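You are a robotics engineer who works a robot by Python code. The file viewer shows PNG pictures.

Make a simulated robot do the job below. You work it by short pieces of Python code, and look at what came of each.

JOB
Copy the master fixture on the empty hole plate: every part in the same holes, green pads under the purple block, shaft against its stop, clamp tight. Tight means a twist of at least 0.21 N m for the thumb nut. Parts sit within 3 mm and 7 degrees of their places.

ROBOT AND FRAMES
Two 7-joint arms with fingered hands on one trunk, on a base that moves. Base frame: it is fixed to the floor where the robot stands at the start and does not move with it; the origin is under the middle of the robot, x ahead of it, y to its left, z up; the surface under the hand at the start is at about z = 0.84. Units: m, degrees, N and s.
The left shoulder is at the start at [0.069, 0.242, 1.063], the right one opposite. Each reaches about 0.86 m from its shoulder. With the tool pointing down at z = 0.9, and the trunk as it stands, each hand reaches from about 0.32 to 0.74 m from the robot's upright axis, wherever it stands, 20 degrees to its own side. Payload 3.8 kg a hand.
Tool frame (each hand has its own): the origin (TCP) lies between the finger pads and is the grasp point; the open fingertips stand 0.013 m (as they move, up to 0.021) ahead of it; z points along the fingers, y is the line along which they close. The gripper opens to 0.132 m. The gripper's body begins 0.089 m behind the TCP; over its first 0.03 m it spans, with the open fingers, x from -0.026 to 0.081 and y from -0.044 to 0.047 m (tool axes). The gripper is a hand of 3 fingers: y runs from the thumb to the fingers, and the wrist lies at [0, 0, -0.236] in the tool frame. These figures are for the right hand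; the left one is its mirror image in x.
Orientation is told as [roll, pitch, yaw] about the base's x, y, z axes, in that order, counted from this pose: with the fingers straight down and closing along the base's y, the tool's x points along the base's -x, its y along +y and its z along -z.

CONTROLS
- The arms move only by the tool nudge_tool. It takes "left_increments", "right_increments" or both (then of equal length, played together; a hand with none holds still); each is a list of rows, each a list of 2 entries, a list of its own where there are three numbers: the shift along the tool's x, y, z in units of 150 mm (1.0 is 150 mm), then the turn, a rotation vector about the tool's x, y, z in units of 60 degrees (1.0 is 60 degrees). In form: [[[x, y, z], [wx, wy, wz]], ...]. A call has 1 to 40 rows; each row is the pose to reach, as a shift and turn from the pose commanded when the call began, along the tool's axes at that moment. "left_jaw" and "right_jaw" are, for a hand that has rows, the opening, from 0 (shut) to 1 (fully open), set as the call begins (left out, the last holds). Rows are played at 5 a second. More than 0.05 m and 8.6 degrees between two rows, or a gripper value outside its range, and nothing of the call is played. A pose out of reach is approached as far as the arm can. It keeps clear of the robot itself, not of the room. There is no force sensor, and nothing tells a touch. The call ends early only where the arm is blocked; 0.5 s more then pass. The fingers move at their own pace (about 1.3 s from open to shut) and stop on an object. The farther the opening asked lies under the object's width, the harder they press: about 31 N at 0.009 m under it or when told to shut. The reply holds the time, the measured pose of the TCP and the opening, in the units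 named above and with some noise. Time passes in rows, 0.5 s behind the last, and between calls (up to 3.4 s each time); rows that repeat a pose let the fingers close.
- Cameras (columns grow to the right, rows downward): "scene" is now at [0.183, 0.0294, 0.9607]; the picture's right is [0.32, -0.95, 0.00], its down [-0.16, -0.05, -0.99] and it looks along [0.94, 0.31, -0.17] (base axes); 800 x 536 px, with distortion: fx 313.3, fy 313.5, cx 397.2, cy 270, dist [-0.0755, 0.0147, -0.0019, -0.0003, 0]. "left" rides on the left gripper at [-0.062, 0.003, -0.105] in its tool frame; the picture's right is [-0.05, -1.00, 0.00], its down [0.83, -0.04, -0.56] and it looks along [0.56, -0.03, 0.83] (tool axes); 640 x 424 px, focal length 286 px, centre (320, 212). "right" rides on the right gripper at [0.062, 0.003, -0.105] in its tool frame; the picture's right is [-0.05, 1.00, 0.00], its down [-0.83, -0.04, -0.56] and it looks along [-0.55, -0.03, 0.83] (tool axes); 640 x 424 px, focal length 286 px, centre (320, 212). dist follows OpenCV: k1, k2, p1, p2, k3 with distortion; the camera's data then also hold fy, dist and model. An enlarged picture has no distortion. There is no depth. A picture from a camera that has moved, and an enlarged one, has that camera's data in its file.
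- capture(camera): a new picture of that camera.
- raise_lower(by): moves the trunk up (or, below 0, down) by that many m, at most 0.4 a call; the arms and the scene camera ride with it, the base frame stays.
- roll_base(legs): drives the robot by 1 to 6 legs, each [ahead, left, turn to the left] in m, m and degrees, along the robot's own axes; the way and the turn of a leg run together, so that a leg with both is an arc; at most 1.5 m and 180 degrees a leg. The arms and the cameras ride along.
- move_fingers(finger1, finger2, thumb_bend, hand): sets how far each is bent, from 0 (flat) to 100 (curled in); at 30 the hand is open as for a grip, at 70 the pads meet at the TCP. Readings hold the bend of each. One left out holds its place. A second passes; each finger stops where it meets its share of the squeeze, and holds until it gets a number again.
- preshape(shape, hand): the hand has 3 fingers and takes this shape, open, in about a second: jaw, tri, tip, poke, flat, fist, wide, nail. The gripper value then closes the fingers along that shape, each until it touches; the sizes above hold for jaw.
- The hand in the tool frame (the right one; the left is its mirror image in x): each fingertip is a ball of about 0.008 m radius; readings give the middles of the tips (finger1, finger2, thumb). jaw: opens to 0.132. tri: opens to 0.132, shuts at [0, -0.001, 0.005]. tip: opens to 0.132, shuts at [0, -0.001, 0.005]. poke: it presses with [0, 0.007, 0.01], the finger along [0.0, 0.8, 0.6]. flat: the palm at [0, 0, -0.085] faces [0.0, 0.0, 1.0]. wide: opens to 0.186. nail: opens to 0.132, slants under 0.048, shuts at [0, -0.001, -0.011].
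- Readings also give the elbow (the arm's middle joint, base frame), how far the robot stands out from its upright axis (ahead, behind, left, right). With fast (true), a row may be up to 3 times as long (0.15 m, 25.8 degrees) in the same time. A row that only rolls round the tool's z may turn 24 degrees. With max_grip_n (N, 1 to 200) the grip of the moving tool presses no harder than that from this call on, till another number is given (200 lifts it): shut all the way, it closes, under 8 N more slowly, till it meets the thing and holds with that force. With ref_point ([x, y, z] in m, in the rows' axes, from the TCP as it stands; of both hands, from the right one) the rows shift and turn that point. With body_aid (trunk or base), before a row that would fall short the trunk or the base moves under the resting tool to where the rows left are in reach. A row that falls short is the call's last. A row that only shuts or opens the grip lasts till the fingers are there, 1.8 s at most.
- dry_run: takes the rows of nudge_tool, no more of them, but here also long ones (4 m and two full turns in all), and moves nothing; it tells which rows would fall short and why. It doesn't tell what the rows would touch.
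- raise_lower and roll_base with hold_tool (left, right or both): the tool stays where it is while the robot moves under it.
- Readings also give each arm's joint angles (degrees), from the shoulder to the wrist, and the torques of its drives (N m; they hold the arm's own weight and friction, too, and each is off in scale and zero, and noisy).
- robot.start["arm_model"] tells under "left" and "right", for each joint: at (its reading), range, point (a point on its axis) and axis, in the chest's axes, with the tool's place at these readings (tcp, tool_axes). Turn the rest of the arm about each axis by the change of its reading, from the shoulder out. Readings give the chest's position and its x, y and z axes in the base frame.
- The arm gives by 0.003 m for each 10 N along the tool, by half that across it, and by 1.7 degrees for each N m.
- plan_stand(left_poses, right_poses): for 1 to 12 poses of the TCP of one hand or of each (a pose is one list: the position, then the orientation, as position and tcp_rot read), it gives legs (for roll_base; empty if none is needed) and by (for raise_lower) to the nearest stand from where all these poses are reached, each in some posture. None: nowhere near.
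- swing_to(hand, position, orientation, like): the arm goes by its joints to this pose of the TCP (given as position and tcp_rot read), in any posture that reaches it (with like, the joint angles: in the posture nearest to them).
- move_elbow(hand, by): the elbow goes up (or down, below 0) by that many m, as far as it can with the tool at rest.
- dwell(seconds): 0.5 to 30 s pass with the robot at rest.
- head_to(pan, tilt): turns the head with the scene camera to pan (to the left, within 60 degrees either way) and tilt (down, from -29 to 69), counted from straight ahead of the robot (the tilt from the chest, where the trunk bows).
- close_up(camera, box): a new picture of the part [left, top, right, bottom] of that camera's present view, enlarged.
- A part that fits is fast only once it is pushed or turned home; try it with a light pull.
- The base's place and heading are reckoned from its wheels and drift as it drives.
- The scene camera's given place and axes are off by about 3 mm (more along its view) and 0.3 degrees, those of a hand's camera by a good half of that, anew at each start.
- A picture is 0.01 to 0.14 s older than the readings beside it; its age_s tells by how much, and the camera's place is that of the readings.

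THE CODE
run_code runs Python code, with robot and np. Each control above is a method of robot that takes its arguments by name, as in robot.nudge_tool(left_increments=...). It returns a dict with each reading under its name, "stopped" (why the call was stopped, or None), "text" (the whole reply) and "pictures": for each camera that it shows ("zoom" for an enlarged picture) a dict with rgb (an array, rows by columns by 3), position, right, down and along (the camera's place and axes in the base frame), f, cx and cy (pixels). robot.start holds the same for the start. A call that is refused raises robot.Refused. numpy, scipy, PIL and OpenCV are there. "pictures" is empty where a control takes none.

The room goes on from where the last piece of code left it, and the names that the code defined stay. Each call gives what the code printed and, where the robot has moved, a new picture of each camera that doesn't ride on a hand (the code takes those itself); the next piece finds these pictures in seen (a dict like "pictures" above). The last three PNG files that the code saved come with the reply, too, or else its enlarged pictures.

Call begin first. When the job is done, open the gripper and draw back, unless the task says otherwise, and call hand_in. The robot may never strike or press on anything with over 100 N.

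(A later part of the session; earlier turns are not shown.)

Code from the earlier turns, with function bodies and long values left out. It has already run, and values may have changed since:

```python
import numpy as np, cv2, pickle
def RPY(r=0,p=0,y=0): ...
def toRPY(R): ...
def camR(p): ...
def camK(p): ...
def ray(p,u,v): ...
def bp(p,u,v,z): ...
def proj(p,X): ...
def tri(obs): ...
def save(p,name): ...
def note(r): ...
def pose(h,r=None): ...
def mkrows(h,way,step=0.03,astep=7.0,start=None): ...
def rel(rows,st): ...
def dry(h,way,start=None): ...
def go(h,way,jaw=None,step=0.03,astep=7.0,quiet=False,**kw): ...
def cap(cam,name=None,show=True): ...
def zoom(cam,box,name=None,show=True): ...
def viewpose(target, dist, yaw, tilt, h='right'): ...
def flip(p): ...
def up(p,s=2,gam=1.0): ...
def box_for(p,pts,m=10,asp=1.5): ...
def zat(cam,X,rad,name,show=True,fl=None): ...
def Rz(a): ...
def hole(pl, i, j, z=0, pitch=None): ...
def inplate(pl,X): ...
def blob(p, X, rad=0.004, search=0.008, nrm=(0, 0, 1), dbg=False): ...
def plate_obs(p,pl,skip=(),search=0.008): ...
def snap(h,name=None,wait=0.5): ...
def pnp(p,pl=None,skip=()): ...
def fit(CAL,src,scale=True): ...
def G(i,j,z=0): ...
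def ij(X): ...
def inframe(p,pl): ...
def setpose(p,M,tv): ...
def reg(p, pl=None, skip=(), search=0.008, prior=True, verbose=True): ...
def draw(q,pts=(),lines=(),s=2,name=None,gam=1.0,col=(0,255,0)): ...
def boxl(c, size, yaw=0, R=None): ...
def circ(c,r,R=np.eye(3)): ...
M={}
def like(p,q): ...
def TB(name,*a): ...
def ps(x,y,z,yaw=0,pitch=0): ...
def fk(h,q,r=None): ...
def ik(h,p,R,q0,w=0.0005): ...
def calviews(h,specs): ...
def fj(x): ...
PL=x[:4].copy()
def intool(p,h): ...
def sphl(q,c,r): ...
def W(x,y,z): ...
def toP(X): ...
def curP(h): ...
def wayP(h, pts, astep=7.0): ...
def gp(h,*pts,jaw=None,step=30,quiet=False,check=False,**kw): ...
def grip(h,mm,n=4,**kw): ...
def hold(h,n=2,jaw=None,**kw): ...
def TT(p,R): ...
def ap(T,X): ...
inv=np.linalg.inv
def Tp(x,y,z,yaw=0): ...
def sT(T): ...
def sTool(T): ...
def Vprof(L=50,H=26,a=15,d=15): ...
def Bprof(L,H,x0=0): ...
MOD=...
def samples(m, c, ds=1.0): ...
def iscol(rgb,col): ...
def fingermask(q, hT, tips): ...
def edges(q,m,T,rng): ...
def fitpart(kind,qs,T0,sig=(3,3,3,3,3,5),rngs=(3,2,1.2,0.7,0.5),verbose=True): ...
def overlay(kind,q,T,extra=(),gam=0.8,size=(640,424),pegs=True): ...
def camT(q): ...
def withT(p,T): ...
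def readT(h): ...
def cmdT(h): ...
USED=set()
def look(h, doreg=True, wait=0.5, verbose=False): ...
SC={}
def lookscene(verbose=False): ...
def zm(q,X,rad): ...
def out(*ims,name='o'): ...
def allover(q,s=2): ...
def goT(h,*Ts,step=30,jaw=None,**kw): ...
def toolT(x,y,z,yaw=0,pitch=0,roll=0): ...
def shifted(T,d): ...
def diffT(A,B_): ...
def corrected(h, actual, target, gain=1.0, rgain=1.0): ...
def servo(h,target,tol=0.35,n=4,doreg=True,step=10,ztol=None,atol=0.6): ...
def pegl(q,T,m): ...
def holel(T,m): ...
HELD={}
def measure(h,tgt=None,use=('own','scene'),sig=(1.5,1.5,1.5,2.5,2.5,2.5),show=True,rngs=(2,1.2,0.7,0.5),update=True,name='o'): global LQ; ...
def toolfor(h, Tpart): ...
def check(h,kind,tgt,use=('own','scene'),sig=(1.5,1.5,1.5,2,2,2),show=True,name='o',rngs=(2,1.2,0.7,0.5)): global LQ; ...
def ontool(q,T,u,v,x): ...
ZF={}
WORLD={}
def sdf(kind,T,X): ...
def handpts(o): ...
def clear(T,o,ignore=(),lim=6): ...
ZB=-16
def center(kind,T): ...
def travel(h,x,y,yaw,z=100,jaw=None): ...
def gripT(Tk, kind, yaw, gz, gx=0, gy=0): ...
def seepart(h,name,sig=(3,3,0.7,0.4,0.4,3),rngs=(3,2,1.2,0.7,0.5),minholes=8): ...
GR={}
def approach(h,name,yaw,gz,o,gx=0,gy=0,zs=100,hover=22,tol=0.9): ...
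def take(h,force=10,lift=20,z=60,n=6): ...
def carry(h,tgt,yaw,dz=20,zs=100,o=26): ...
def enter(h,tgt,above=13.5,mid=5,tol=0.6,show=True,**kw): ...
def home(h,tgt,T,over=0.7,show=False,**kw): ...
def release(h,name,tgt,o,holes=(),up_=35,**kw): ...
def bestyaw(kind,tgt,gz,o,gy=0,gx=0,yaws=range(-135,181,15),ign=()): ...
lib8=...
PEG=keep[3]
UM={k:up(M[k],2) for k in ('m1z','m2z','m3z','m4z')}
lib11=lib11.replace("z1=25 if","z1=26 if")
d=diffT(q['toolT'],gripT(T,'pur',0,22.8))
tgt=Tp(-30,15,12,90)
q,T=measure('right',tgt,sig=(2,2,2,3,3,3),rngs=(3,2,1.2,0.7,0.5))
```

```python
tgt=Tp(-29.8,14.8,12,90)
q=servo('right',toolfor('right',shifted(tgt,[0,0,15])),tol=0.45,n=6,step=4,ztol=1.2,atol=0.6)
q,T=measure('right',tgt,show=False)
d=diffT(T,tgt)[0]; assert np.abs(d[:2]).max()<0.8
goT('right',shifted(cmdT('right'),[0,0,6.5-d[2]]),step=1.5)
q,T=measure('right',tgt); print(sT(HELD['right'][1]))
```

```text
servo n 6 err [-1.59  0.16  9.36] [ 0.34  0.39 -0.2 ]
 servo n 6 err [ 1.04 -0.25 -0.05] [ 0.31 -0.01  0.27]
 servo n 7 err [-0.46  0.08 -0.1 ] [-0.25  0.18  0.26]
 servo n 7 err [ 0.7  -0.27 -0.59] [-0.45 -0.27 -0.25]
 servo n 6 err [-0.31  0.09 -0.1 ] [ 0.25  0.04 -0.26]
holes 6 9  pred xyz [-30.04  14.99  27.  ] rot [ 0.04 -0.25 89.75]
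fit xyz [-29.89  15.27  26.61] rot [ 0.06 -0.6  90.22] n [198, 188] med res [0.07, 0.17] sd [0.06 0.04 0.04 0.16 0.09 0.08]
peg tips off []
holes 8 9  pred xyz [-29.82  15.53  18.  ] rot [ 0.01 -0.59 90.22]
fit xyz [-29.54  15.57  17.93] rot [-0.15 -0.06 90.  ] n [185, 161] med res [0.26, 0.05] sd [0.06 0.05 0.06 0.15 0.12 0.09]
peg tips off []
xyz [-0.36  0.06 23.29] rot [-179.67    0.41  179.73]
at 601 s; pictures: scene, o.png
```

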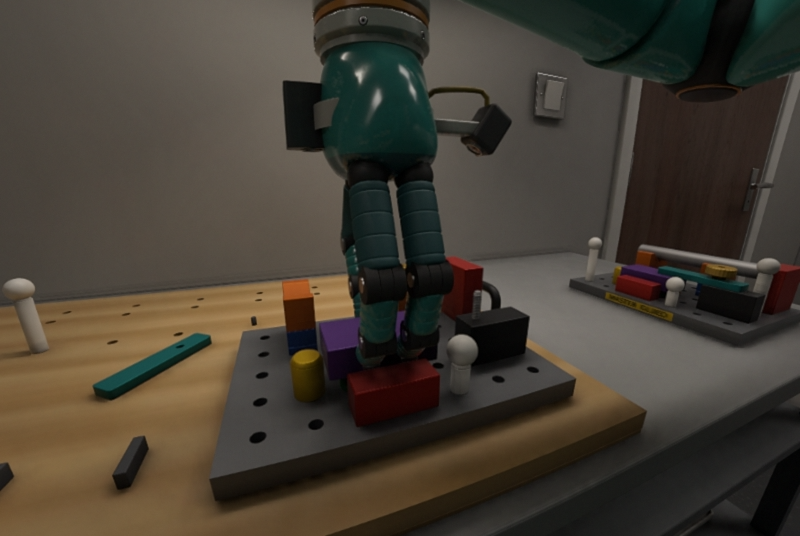

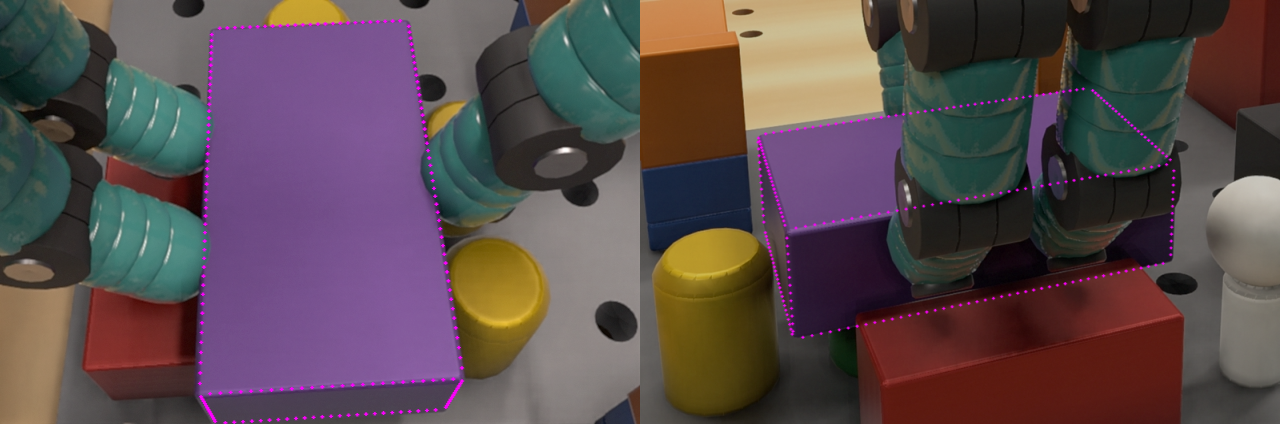

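```python
goT('right',shifted(cmdT('right'),[0,-0.3,-1.0]),step=1)
tgt=Tp(-30,15,12,90)
q,T,_=release('right','pur',tgt,44,[],up_=35,sig=(1.5,1.5,3,3,3,2),rngs=(3,2,1.2,0.7,0.5)); Tpur=T
```

```text
opening 42.9 tips [[11.9, 29.6, 4.7], [-12.4, 30.3, 4.5], [0.1, -31.0, 3.7]]
fit xyz [-29.34  15.3   11.83] rot [-0.35  0.06 90.19] n [225, 289] med res [0.12, 0.07] sd [0.05 0.04 0.03 0.09 0.08 0.1 ]
  off target [ 0.66  0.3  -0.17] [-0.06 -0.35  0.19]
at 606 s; pictures: scene, o.png
```

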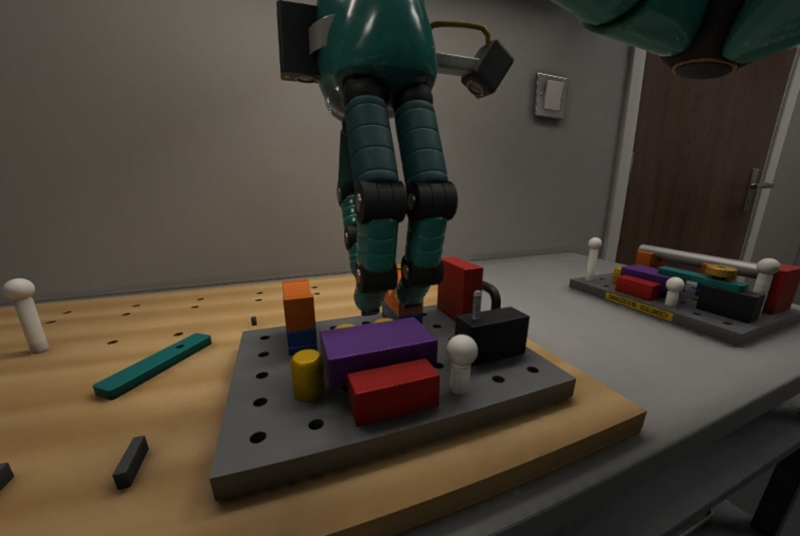

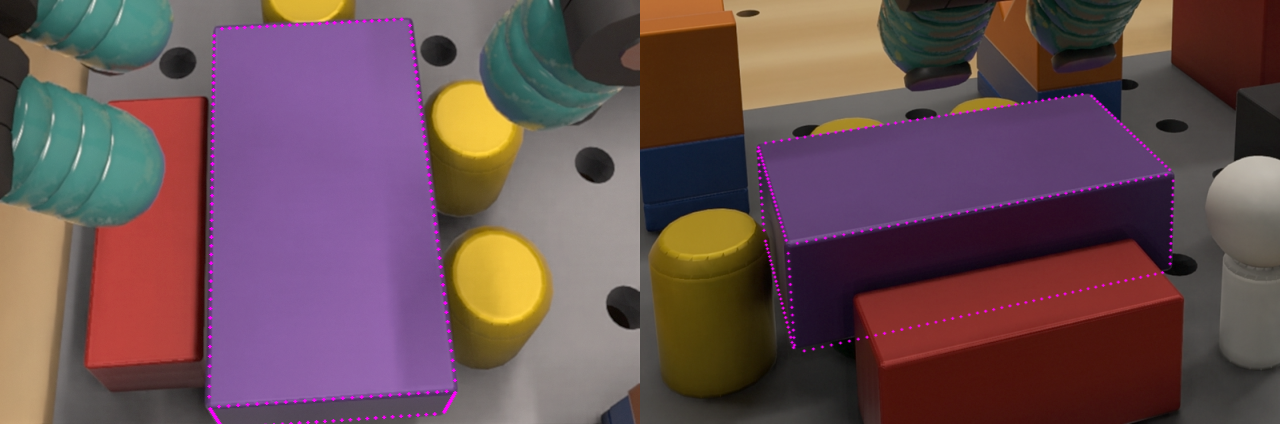

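```python
WORLD['pur']=('pur',Tpur)
travel('right',20,-230,0,140)
travel('left',-30,360,90,100,jaw=60); gp('left',(-35,365,70,90),check=True)
q=look('left',doreg=False); SH1=zm(q,np.array([-38,360,-6])/1000,0.095); save(up(SH1,1.6),'d1.png')
note(robot.head_to(pan=55,tilt=22)); p=cap('scene'); s=withT(p,camT(inframe(p,PL))@SC['off']); s['cam']='scene'
SH2=zm(s,np.array([-38,360,-6])/1000,0.06); save(up(SH2,1.4,0.7),'d2.png')
```

```text
left cmd [-35. 365.  70.  90.   0.   0.] read [-35.1 366.5  70.6] [ 0.  -0.3 89.8] open 59.6 q [104  93 -74 133 -77  84  64]
at 616 s; pictures: scene, d1.png, d2.png
```

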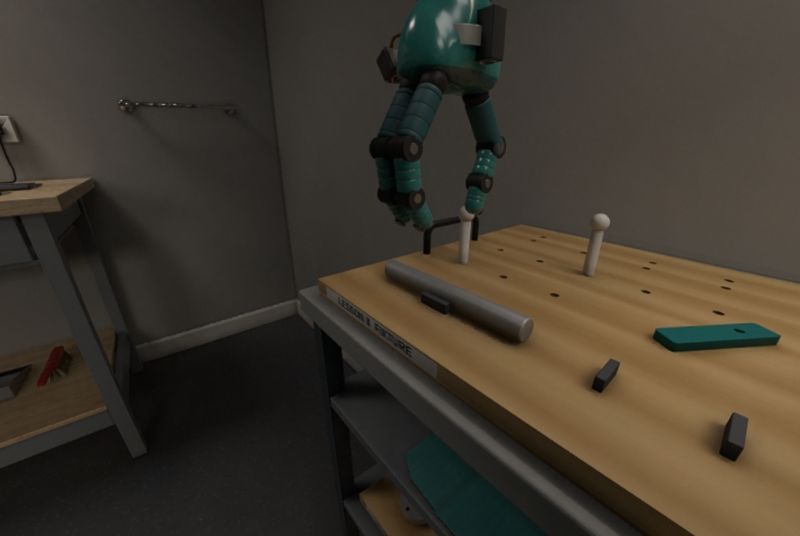

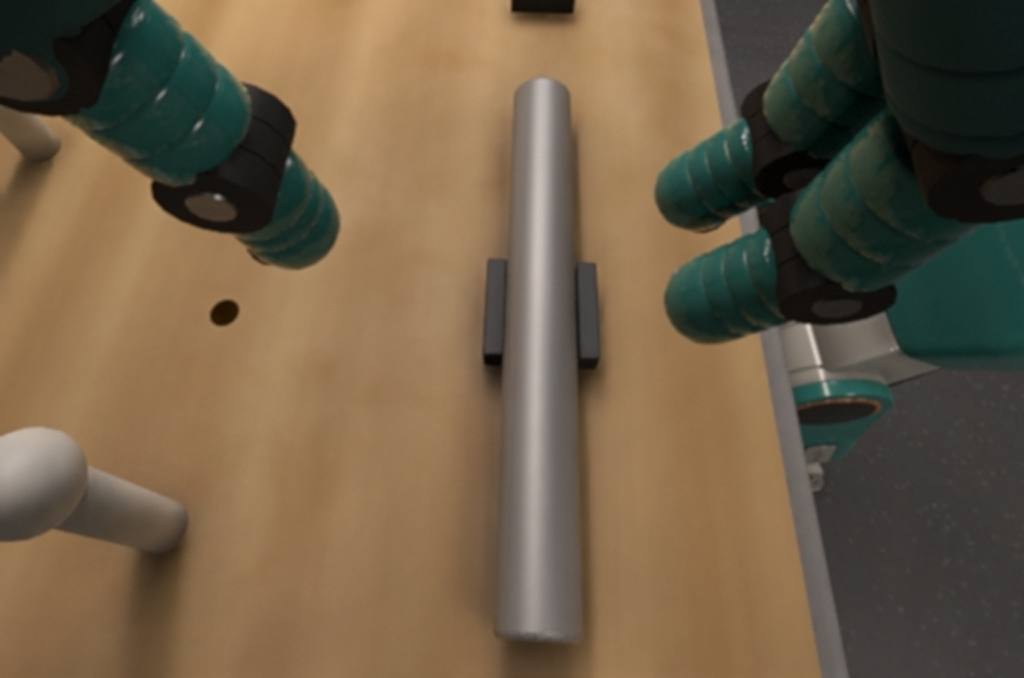

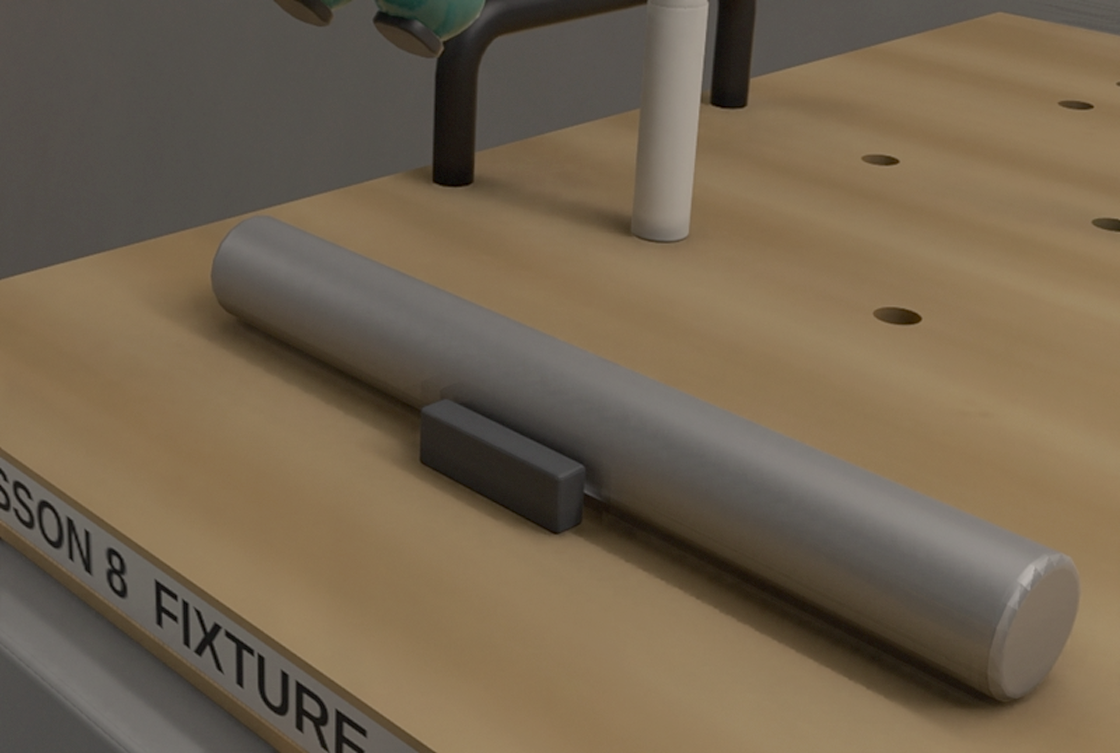

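```python
lib8=lib8.replace("        elif pr[0]=='ring':","""        elif pr[0]=='hcyl':
            L,r=pr[1]/2,pr[2];d=np.hypot(c[1],c[2]-r);a=np.arctan2(c[2]-r,c[1]);b=np.arccos(r/d)
            for s in(-1,1):
                y,z=r*np.cos(a+s*b),r+r*np.sin(a+s*b);seg([-L,y,z],[L,y,z],2)
                for t in (np.linspace(0,2*np.pi,60) if s*c[0]>L else np.linspace(a-b,a+b,30)):
                    Ps.append(np.array([s*(L-0.5),(r-.2)*np.cos(t),r+(r-.2)*np.sin(t)]));Ts.append(np.array([0,-np.sin(t),np.cos(t)]))
        elif pr[0]=='ring':""").replace("'white':(s<0.33)&(v>0.3),","'white':(s<0.33)&(v>0.3),'steel':(s<0.3),")
def reload8():
    global PEG
    keep=(dict(MOD),set(USED),dict(SC),PEG); exec(lib8,globals()); MOD.update(keep[0]); USED.update(keep[1]); SC.update(keep[2]); PEG=keep[3]; open('lib8.py','w').write(lib8)
reload8()
A=up(SH1,1.6);Bq=up(SH2,1.4)
print('end centre',bp(Bq,1042,632,-0.007)*1000,'chock',tri([(A,599,359),(Bq,420,410)]),tri([(A,596,264),(Bq,559,477)]),bp(Bq,559,533,-0.016)*1000,bp(Bq,420,463,-0.016)*1000)
for r_ in (9,10):
    MOD['shaft']=dict(col='steel',prims=[('hcyl',160,r_)],pegs=[])
    print(r_);fitpart('shaft',list(UM.values()),Tp(45,0,10+20+r_*1.414-r_,90),sig=(1.5,1.5,1.5,1e-3,.5,1),rngs=(2,1.0,0.7))
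    T=fitpart('shaft',[SH1,SH2],Tp(-40,357,ZB,90),sig=(4,4,1,1e-3,.5,1),rngs=(5,3,2,1.0,0.7))
    out(overlay('shaft',SH1,T),overlay('shaft',SH2,T),name='d%d'%r_)
```

```text
end centre [-45.1458 269.9123  -7.    ] chock (array([-0.0625,  0.3647, -0.007 ]), [0.17, 0.17]) (array([-0.0626,  0.3353, -0.0067]), [0.09, 0.09]) [-62.0331 335.0232 -16.    ] [-62.972  364.0911 -16.    ]
9
fit xyz [43.88  0.63 35.28] rot [-0.    0.24 89.89] n [352, 294, 245, 326, 242] med res [0.21, 0.23, 0.26, 0.23, 0.26] sd [0.02 0.04 0.03 0.   0.04 0.03]
fit xyz [-38.61 360.64 -18.61] rot [-0.01  0.59 89.02] n [191, 239] med res [0.27, 0.02] sd [0.04 0.12 0.04 0.   0.04 0.05]
10
fit xyz [45.06  0.59 34.63] rot [-0.    0.06 89.91] n [349, 286, 297, 307, 264] med res [0.16, 0.13, 0.2, 0.12, 0.09] sd [0.02 0.04 0.02 0.   0.03 0.02]
fit xyz [-37.78 361.75 -21.27] rot [-0.01  0.61 88.99] n [175, 236] med res [0.32, 0.01] sd [0.04 0.12 0.04 0.   0.04 0.04]
at 616 s; pictures: d9.png, d10.png
```

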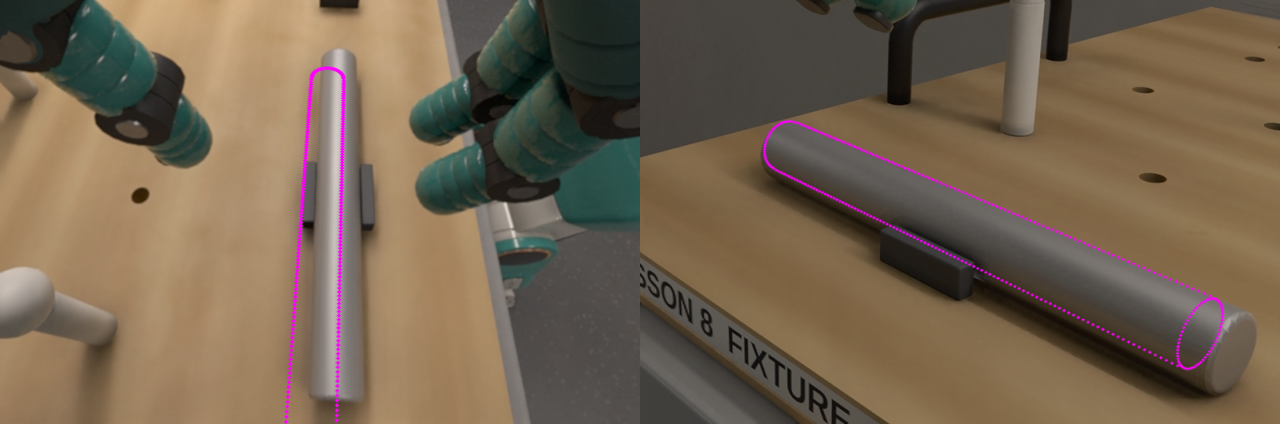

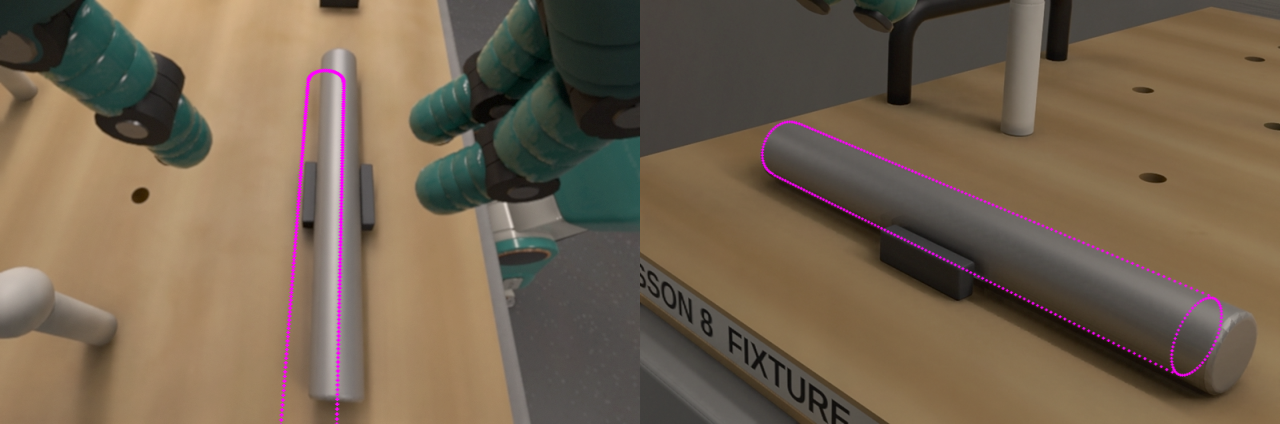

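```python
T=fitpart('shaft',[SH1,SH2],Tp(-45.5,350,ZB,90),sig=(2,2,1,1e-3,.5,1),rngs=(3,2,1.0,0.7)); out(overlay('shaft',SH1,T),overlay('shaft',SH2,T),name='d1')
MOD['chock']=dict(prims=[('prism',Bprof(30,9.5),6)])
WORLD['shaft']=('shaft',Tp(-45.5,350,ZB,90)); WORLD['c1']=('chock',Tp(-59.5,350,ZB,90)); WORLD['c2']=('chock',Tp(-31.5,350,ZB,90))
lib11=lib11.replace("        else: continue","        elif pr[0]=='hcyl': a=np.c_[np.hypot(Y[:,1],Y[:,2]-pr[2])-pr[2],np.abs(Y[:,0])-pr[1]/2]\n        else: continue"); exec(lib11.replace('WORLD={}','')); open('lib11.py','w').write(lib11)
for gx in (36,38,40): print(gx,[clear(gripT(WORLD['shaft'][1],'shaft',0,16.5,gx),o,['shaft'],lim=10) for o in (17,32)], clear(gripT(Tp(-45.5,378,ZB,90),'shaft',0,16.5,gx),32,['shaft'],lim=15))
```

```text
fit xyz [-45.74 349.65 -16.61] rot [-0.   -0.01 90.02] n [369, 239] med res [0.14, 0.02] sd [0.02 0.06 0.03 0.   0.03 0.03]
36 [{'board': -0.6, 'c1': 1.2}, {'board': -0.6, 'c1': 3.5}] {'board': -0.6}
38 [{'board': -0.6, 'c1': 3.1}, {'board': -0.6, 'c1': 5.2}] {'board': -0.6}
40 [{'board': -0.6, 'c1': 5.1}, {'board': -0.6, 'c1': 6.9}] {'board': -0.6}
at 616 s; pictures: d1.png
```

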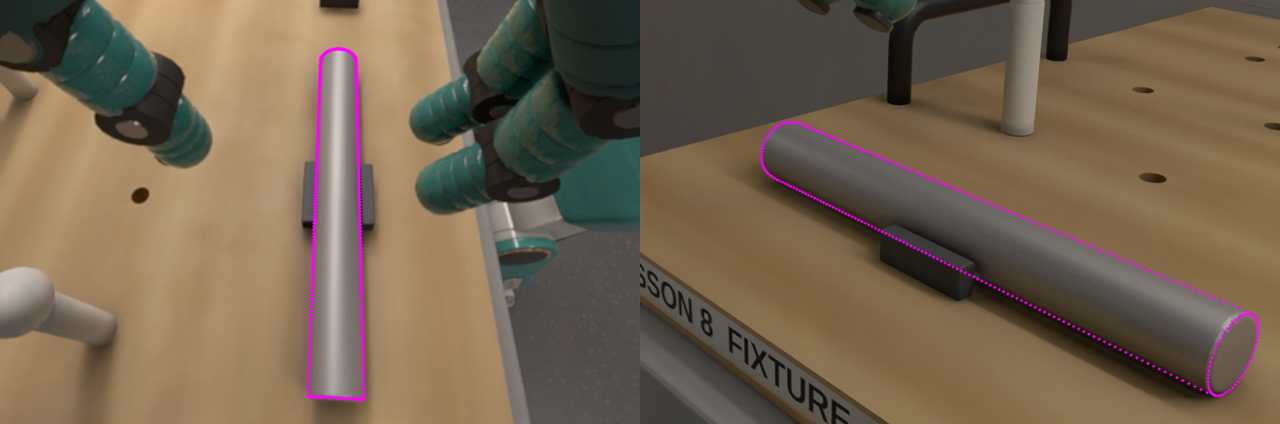

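```python
approach('left','shaft',0,17,34,gx=38,zs=72,hover=20)
grip('left',0,n=6,max_grip_n=12)
goT('left',shifted(cmdT('left'),[0,0,0.8]),shifted(cmdT('left'),[0,28,0.8]),step=3)
grip('left',34,n=5)
goT('left',shifted(cmdT('left'),[0,0,2]),shifted(cmdT('left'),[0,-28,2]),step=6)
WORLD['shaft']=('shaft',Tp(-45.5,378,ZB,90))
q,z1,T=seepart('left','shaft'); print(diffT(q['toolT'],gripT(T,'shaft',0,16.3,10)))
p=cap('scene'); s=withT(p,camT(inframe(p,PL))@SC['off']); s['cam']='scene'; z2=zm(s,np.array([-45,378,-6])/1000,0.05)
out(overlay('shaft',z1,T),overlay('shaft',z2,T))
```

```text
fit xyz [-46.31 350.68 -16.97] rot [-0.   -0.03 90.02] n [296] med res [0.13] sd [0.08 0.67 0.29 0.4  0.3  0.03]
fit xyz [-44.01 349.39 -16.41] rot [ 0.03  0.12 90.09] n [267] med res [0.1] sd [0.07 0.65 0.24 0.4  0.24 0.03]
 grip err [-1.   0.2  4.7] [ 0.1 -0.3  0.3] holes 0
fit xyz [-45.69 348.61 -15.99] rot [ 0.01 -0.06 90.06] n [340] med res [0.08] sd [0.07 0.14 0.16 0.4  0.1  0.02]
 grip err [-0.5  1.  -0.7] [ 0.1 -0.3  0.3] holes 0
fit xyz [-46.36 349.96 -16.1 ] rot [-0.    0.04 90.04] n [282] med res [0.09] sd [0.08 0.78 0.23 0.4  0.24 0.03]
 grip err [ 0.4 -1.4 -0.2] [ 0.1 -0.3  0.3] holes 0
open 0.034 q [ 96.  95. -81. 136. -88.  75.  64.]
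opening 16.3 tips [[-11.6, 16.4, 4.3], [11.9, 16.5, 4.6], [0.0, -15.9, 4.2]]
opening 33.4 tips [[-11.4, 25.5, 4.4], [12.1, 25.0, 5.2], [0.3, -26.1, 3.8]]
fit xyz [-45.65 378.47 -16.68] rot [-0.    0.13 88.77] n [293] med res [0.09] sd [0.07 0.63 0.23 0.4  0.27 0.03]
(array([-0.1814, -1.1183,  4.1984]), array([ 0.0963, -0.4009,  1.414 ]))
at 632 s; pictures: scene, o.png
```

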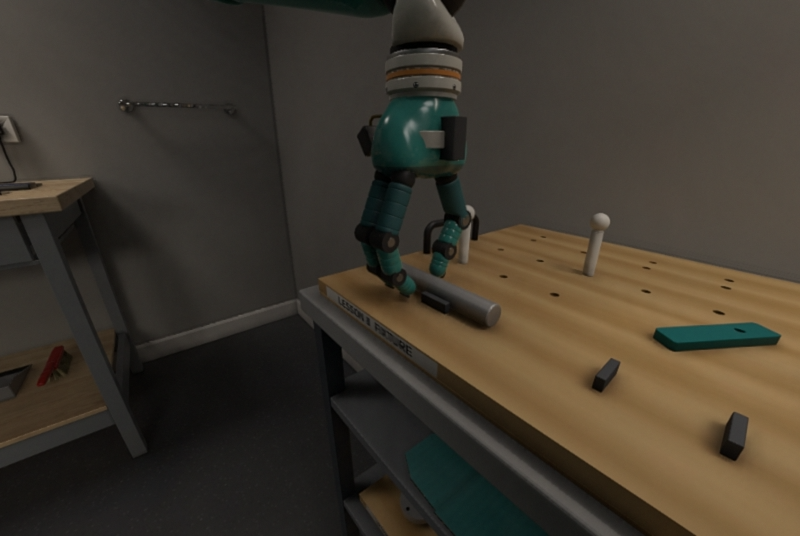

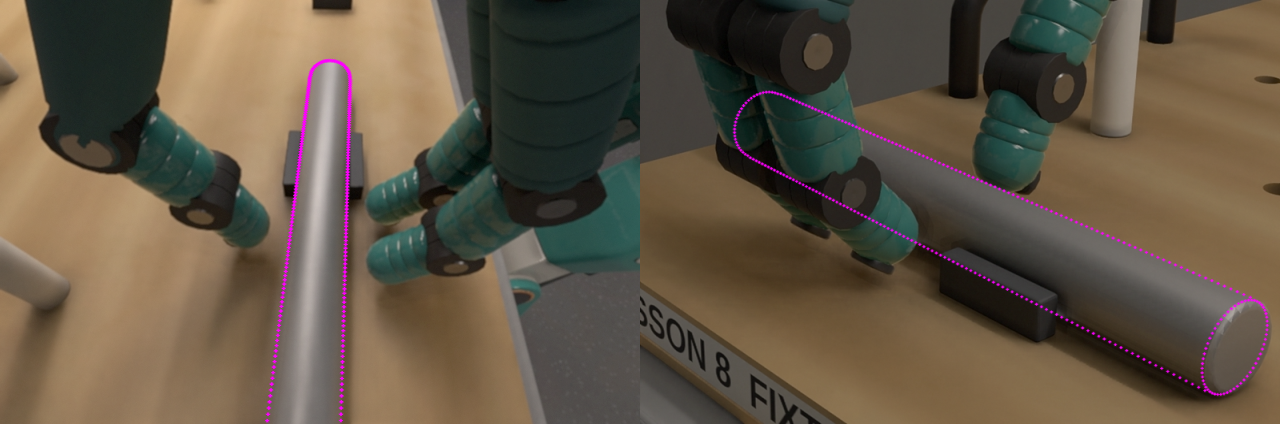

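```python
goT('left',corrected('left',q['toolT'],gripT(T,'shaft',0,16.0,10),rgain=0),step=2)
q,z1,T=seepart('left','shaft'); print(diffT(q['toolT'],gripT(T,'shaft',0,16.0,10)))
GR['left']=('shaft','shaft',inv(q['toolT'])@T)
take('left',force=20,lift=16,z=0)
def sceneraw():
    p=cap('scene'); s=withT(p,camT(inframe(p,PL))@SC['off']); s['cam']='scene'; return s
def shaftcheck():
    q=look('left',doreg=False); T0=q['toolT']@HELD['left'][1]; z1=zm(q,ap(T0,[0,0,.01]),0.08); z2=zm(sceneraw(),ap(T0,[0,0,.01]),0.05)
    T=fitpart('shaft',[z1,z2],T0,sig=(2,2,2,1e-3,3,2),rngs=(4,2,1,0.7)); print('pred',sT(T0)); out(overlay('shaft',z1,T),overlay('shaft',z2,T)); HELD['left']=('shaft',inv(q['toolT'])@T); print(sT(HELD['left'][1]))
shaftcheck()
```

```text
fit xyz [-44.88 377.29 -16.6 ] rot [ 0.    0.01 88.75] n [310] med res [0.07] sd [0.07 0.61 0.2  0.4  0.24 0.03]
(array([ 0.1831,  0.3159, -0.1826]), array([ 0.0972, -0.3009,  1.4328]))
opening 14.5 tips [[-12.0, 15.0, 5.0], [11.8, 16.2, 5.0], [-0.4, -14.6, 3.5]]
lifted, opening 14.4
fit xyz [-46.58 377.04   0.58] rot [ 0.01 -0.2  88.75] n [273, 167] med res [0.08, 0.01] sd [0.02 0.1  0.05 0.   0.05 0.03]
pred xyz [-46.31 376.42   0.86] rot [ 0.01 -0.19 88.75]
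xyz [ 9.73  0.79 16.08] rot [-179.7    -0.11 -178.57]
at 637 s; pictures: scene, o.png
```

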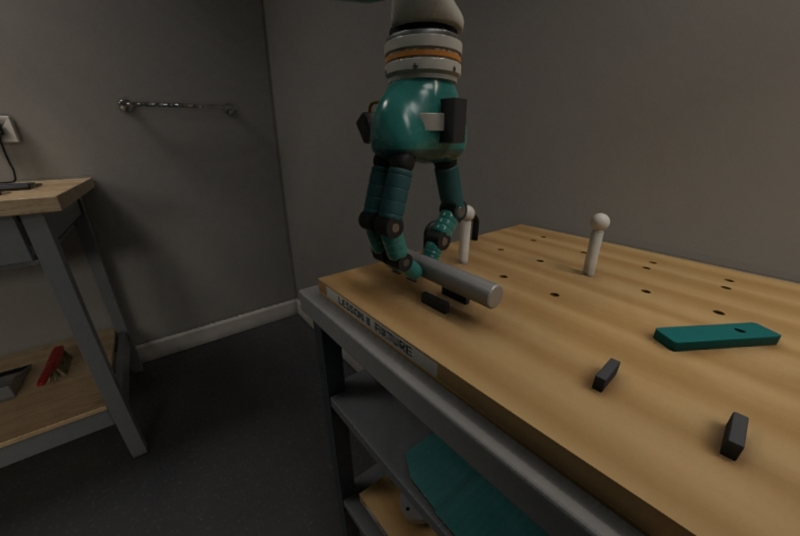

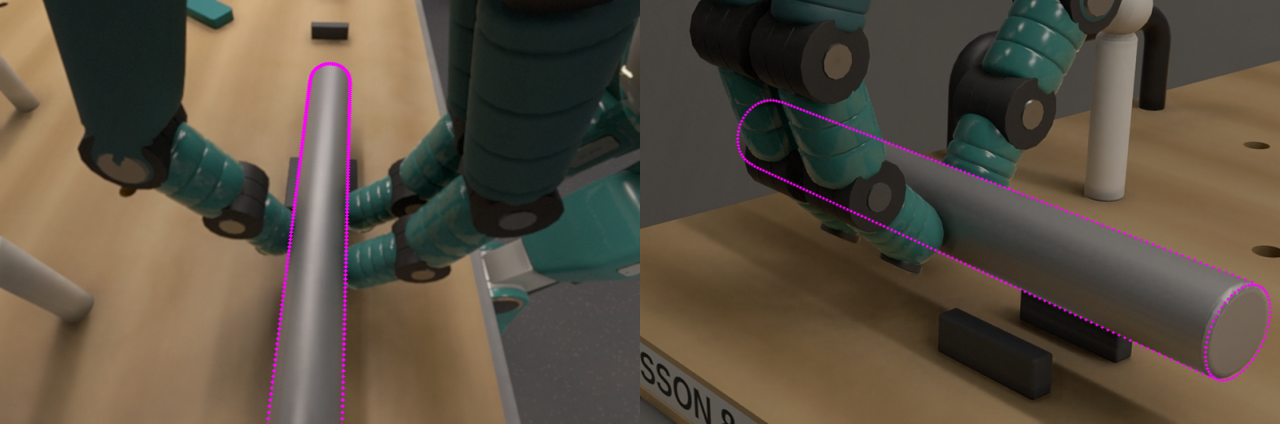

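```python
tgtS=Tp(45.2,0,34.3,90)
gp('left',(-45,388,105,90),step=10,quiet=True)
note(robot.head_to(pan=-20,tilt=15))
Tt=toolfor('left',shifted(tgtS,[0,5,0])); print(sTool(Tt),[clear(Tt,o,[],lim=10) for o in (15,30)],clear(shifted(Tt,[0,-5,0]),30,[],lim=10))
x,y,z=Tt[:3,3]*1000
gp('left',(0,200,105,90),(x,y,105,91.4),step=20,check=True,quiet=True); gp('left',(x,y,z+28,91.4),step=10)
q,T=measure('left',tgtS,sig=(2,2,2,1e-3,2,2),rngs=(3,2,1,0.7)); print(sT(HELD['left'][1]))
```

```text
xyz [45.66 14.71 50.4 ] rpy [-0.3  -0.1  91.43] [{}, {}] {'V1': 8.0}
left cmd [45.7 14.7 78.4 91.4  0.   0. ] read [46.6 14.8 77.4] [ 0.   0.1 91.4] open 14.6 q [120  26 -78  85 -79  88  86]
holes 0 10  pred xyz [45.98  4.86 61.65] rot [ 0.3   0.21 89.95]
fit xyz [46.62  4.52 62.14] rot [ 0.3   0.51 90.23] n [277, 312] med res [0.13, 0.11] sd [0.03 0.08 0.03 0.   0.03 0.03]
peg tips off []
xyz [10.09  0.15 15.59] rot [-179.7    -0.41 -178.85]
at 647 s; pictures: scene, o.png
```

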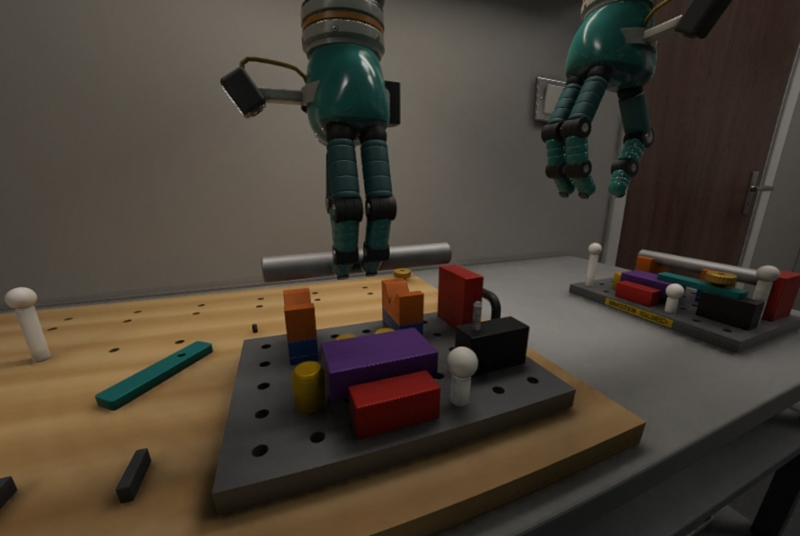

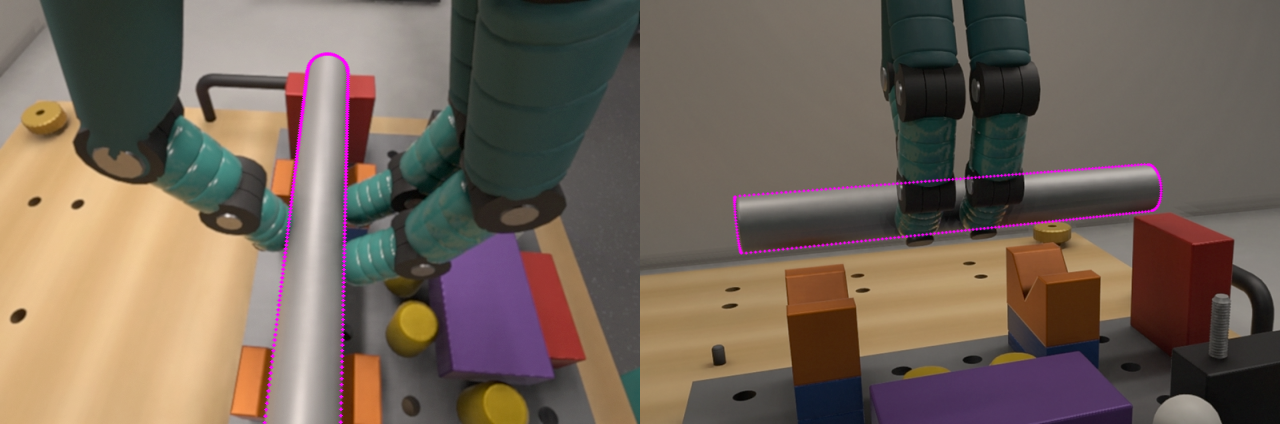

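```python
goT('left',corrected('left',q['toolT'],toolfor('left',shifted(tgtS,[0,4.5,5]))),step=4)
q,T=measure('left',tgtS,sig=(1,1.5,1.5,1e-3,1,1),rngs=(2,1,0.7),show=False)
d=diffT(T,tgtS)[0]; assert abs(d[0])<2 and 2<d[1]<7
goT('left',shifted(cmdT('left'),[-0.6*d[0],0,-d[2]+0.3]),step=1.5)
q,T=measure('left',tgtS,sig=(1,1.5,1.5,1e-3,1,1),rngs=(2,1,0.7)); print(sT(HELD['left'][1]))
```

```text
holes 0 8  pred xyz [44.39  5.04 40.75] rot [ 0.21  0.01 89.73]
fit xyz [44.52  4.82 39.95] rot [ 0.21 -0.05 89.77] n [270, 200] med res [0.18, 0.03] sd [0.03 0.06 0.03 0.   0.03 0.04]
peg tips off []
holes 0 7  pred xyz [45.05  3.54 35.25] rot [ 0.21 -0.05 89.77]
fit xyz [45.03  4.12 35.22] rot [ 0.21 -0.27 89.47] n [262, 204] med res [0.2, 0.04] sd [0.03 0.08 0.03 0.   0.03 0.04]
peg tips off []
xyz [ 9.73  0.05 16.42] rot [-179.7    -0.13 -178.59]
at 651 s; pictures: scene, o.png
```

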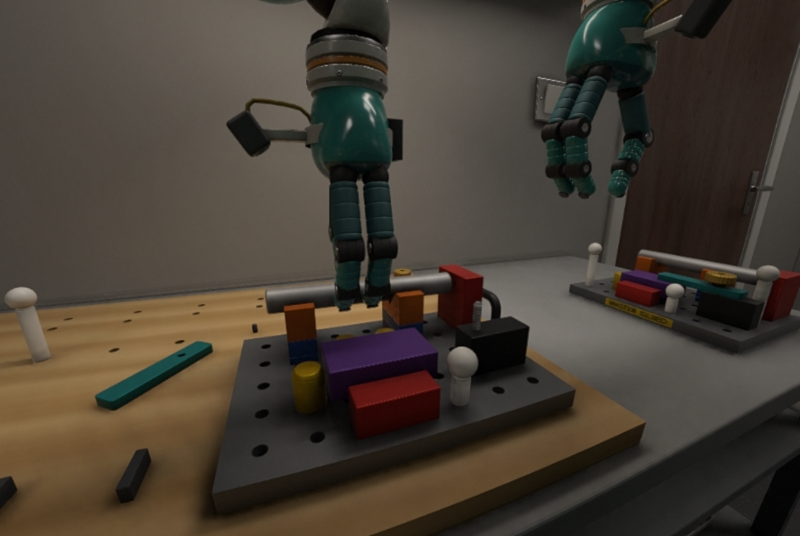

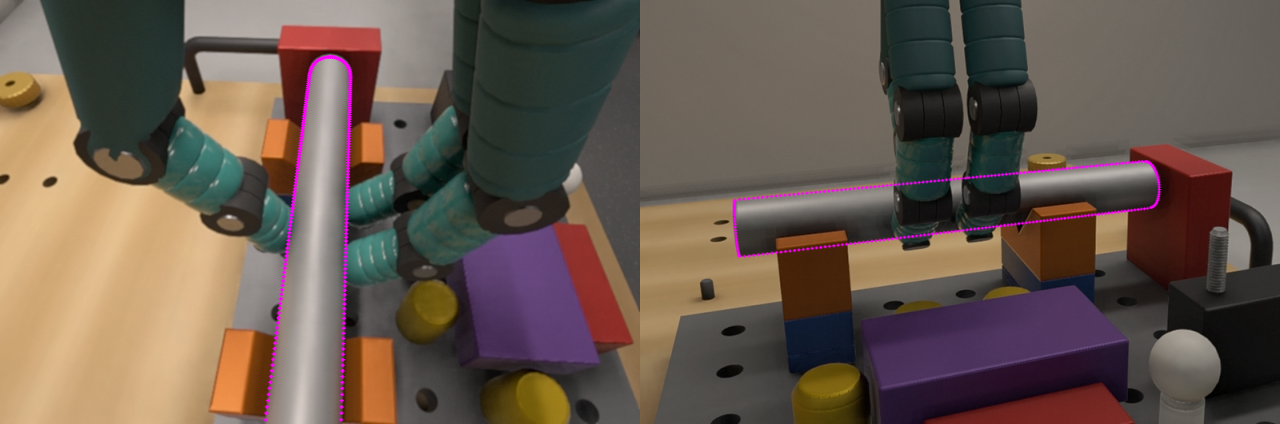

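```python
goT('left',shifted(cmdT('left'),[0,0,-0.6]),shifted(cmdT('left'),[0,-4.6,-0.6]),step=1)
q,T=measure('left',tgtS,sig=(1,1.5,1.5,1e-3,1,1),rngs=(2,1,0.7),show=False)
s=lookscene(); z=zm(s,np.array([45,-85,30])/1000,0.035); Trt=fitpart('rt',[z],Tp(44.9,-90.2,0),sig=(.2,.5,.2,1,.3,.3),rngs=(1.5,1,0.6))
out(overlay('rt',z,Trt,pegs=False),overlay('shaft',z,T))
```

```text
holes 0 7  pred xyz [44.42  0.98 31.92] rot [ 0.21 -0.27 89.47]
fit xyz [44.56  0.54 33.  ] rot [ 0.21  1.   89.65] n [265, 186] med res [0.08, 0.21] sd [0.02 0.06 0.05 0.   0.05 0.03]
peg tips off []
fit xyz [ 45.   -90.11  -0.19] rot [-0.16  0.04 -0.24] n [249] med res [0.09] sd [0.18 0.13 0.07 0.14 0.1  0.14]
at 653 s; pictures: scene, o.png
```

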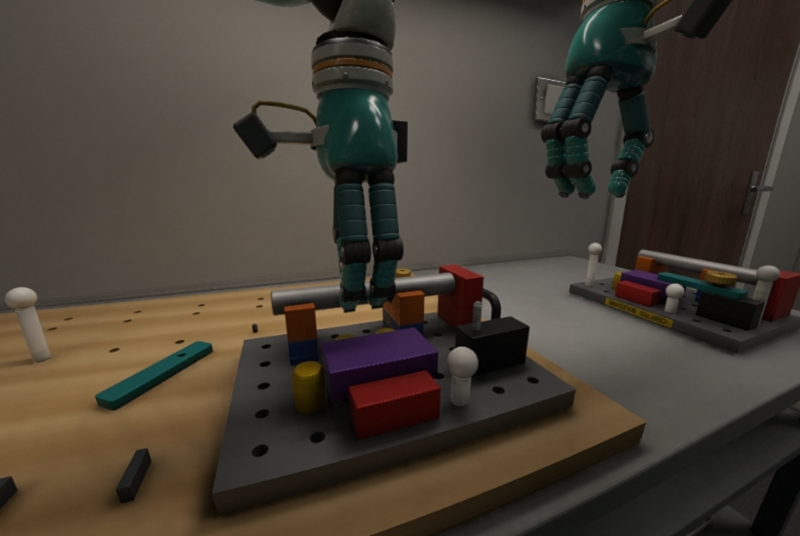

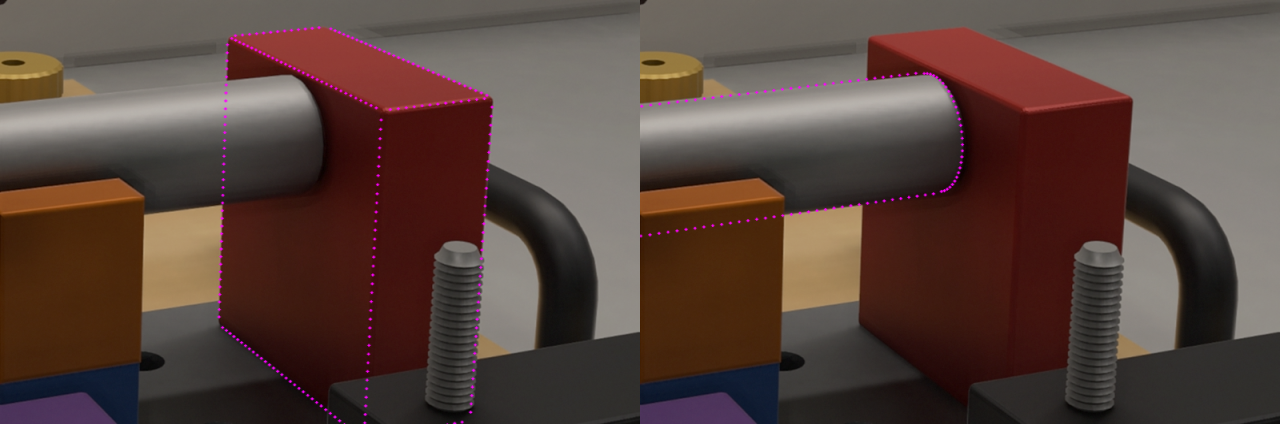

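```python
goT('left',shifted(cmdT('left'),[0,-1.3,0]),step=0.7)
s=lookscene(); z=zm(s,np.array([45,-85,30])/1000,0.035); Trt=fitpart('rt',[z],Tp(44.9,-90.2,0),sig=(.2,.5,.2,1,.3,.3),rngs=(1.5,1,0.6))
grip('left',30,n=5); goT('left',shifted(cmdT('left'),[0,0,45]),step=6); HELD.pop('left'); WORLD['shaft']=('shaft',tgtS)
travel('left',60,300,0,130)
w=viewpose(W(45,-80,44),0.2,PL[3]+0,8); print(toP(w[0]),toRPY(w[1]))
x,y,z_=toP(w[0]); gp('right',(x,y,z_+30,0,25.6),(x,y,z_,0,25.6),check=True)
q=look('right',verbose=True); z1=zm(q,np.array([45,-80,44])/1000,0.022); s=lookscene(); z=zm(s,np.array([45,-85,30])/1000,0.035); Trt=fitpart('rt',[z],Tp(44.9,-90.2,0),sig=(.2,.5,.2,1,.3,.3),rngs=(1.5,1,0.6))
print(q['position']); save(up(z1,1.4),'d1.png')
```

```text
fit xyz [ 44.85 -89.96  -0.11] rot [ 0.69  0.16 -0.3 ] n [250] med res [0.07] sd [0.18 0.13 0.07 0.14 0.1  0.14]
opening 29.3 tips [[-12.0, 22.5, 4.3], [12.1, 22.6, 4.9], [0.5, -24.8, 4.8]]
[ 27.9629 -76.9768 120.5157] [ 0.    25.6    7.419]
right cmd [ 28.  -77.  120.5   0.   25.6   0. ] read [ 25.9 -78.2 120.3] [ 0.  25.6 -0.1] open 43.1 q [ 112   63  -78   94  123 -104  -32]
reg n 9 res mm med 0.04 max 0.37 shift [ 0.5  0.8 -0.7] [ 0.03 -0.02 -0.13]
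fit xyz [ 45.03 -90.34  -0.01] rot [ 0.87 -0.   -0.35] n [254] med res [0.08] sd [0.18 0.13 0.07 0.15 0.1  0.14]
[ 0.0171 -0.0754  0.2421]
at 664 s; pictures: scene, d1.png
```

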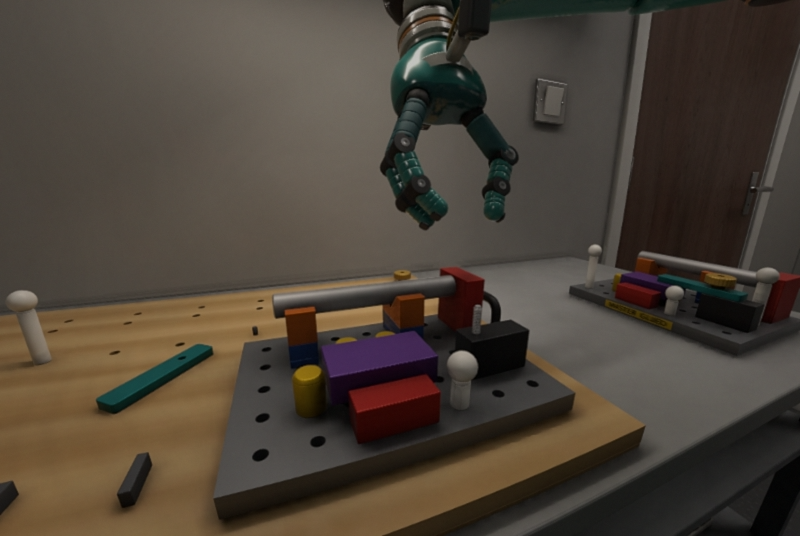

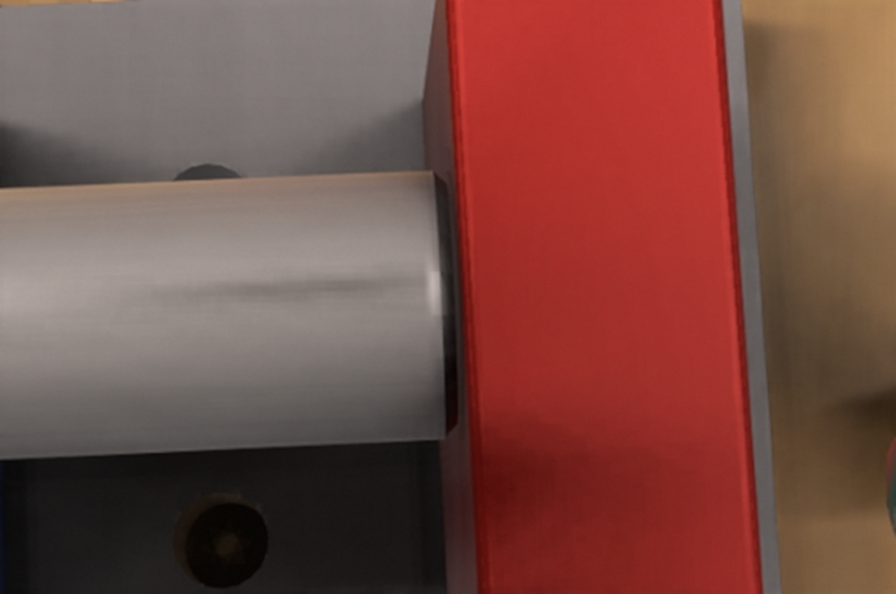

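```python
gp('right',(20,-230,150,0,0),quiet=True)
travel('left',-20,170,0,130); note(robot.preshape(shape='nail',hand='left')); gp('left',(-20,170,70,0),jaw=30,quiet=True)
note(robot.head_to(pan=10,tilt=12))
for o in (30,18):
    r=grip('left',o,n=8); q=look('left'); s=sceneraw(); ZF[('n',o)]=(zm(s,ap(q['toolT'],[0,0,-0.025]),0.055),q['toolT']); z=ZF[('n',o)][0]
    draw(z,[ap(q['toolT'],t) for t in q['tips']],[sphl(z,ap(q['toolT'],t),0.008) for t in q['tips']],s=1,name='f%d'%o,gam=0.7); print(q['n'])
```

```text
opening 29.8 tips [[-11.8, 22.5, -10.0], [12.0, 22.4, -11.0], [-0.2, -23.3, -12.4]]
3
opening 17.9 tips [[-11.9, 17.6, -11.3], [12.4, 15.1, -10.9], [0.1, -17.3, -12.1]]
4
at 675 s; pictures: scene, f30.png, f18.png
```

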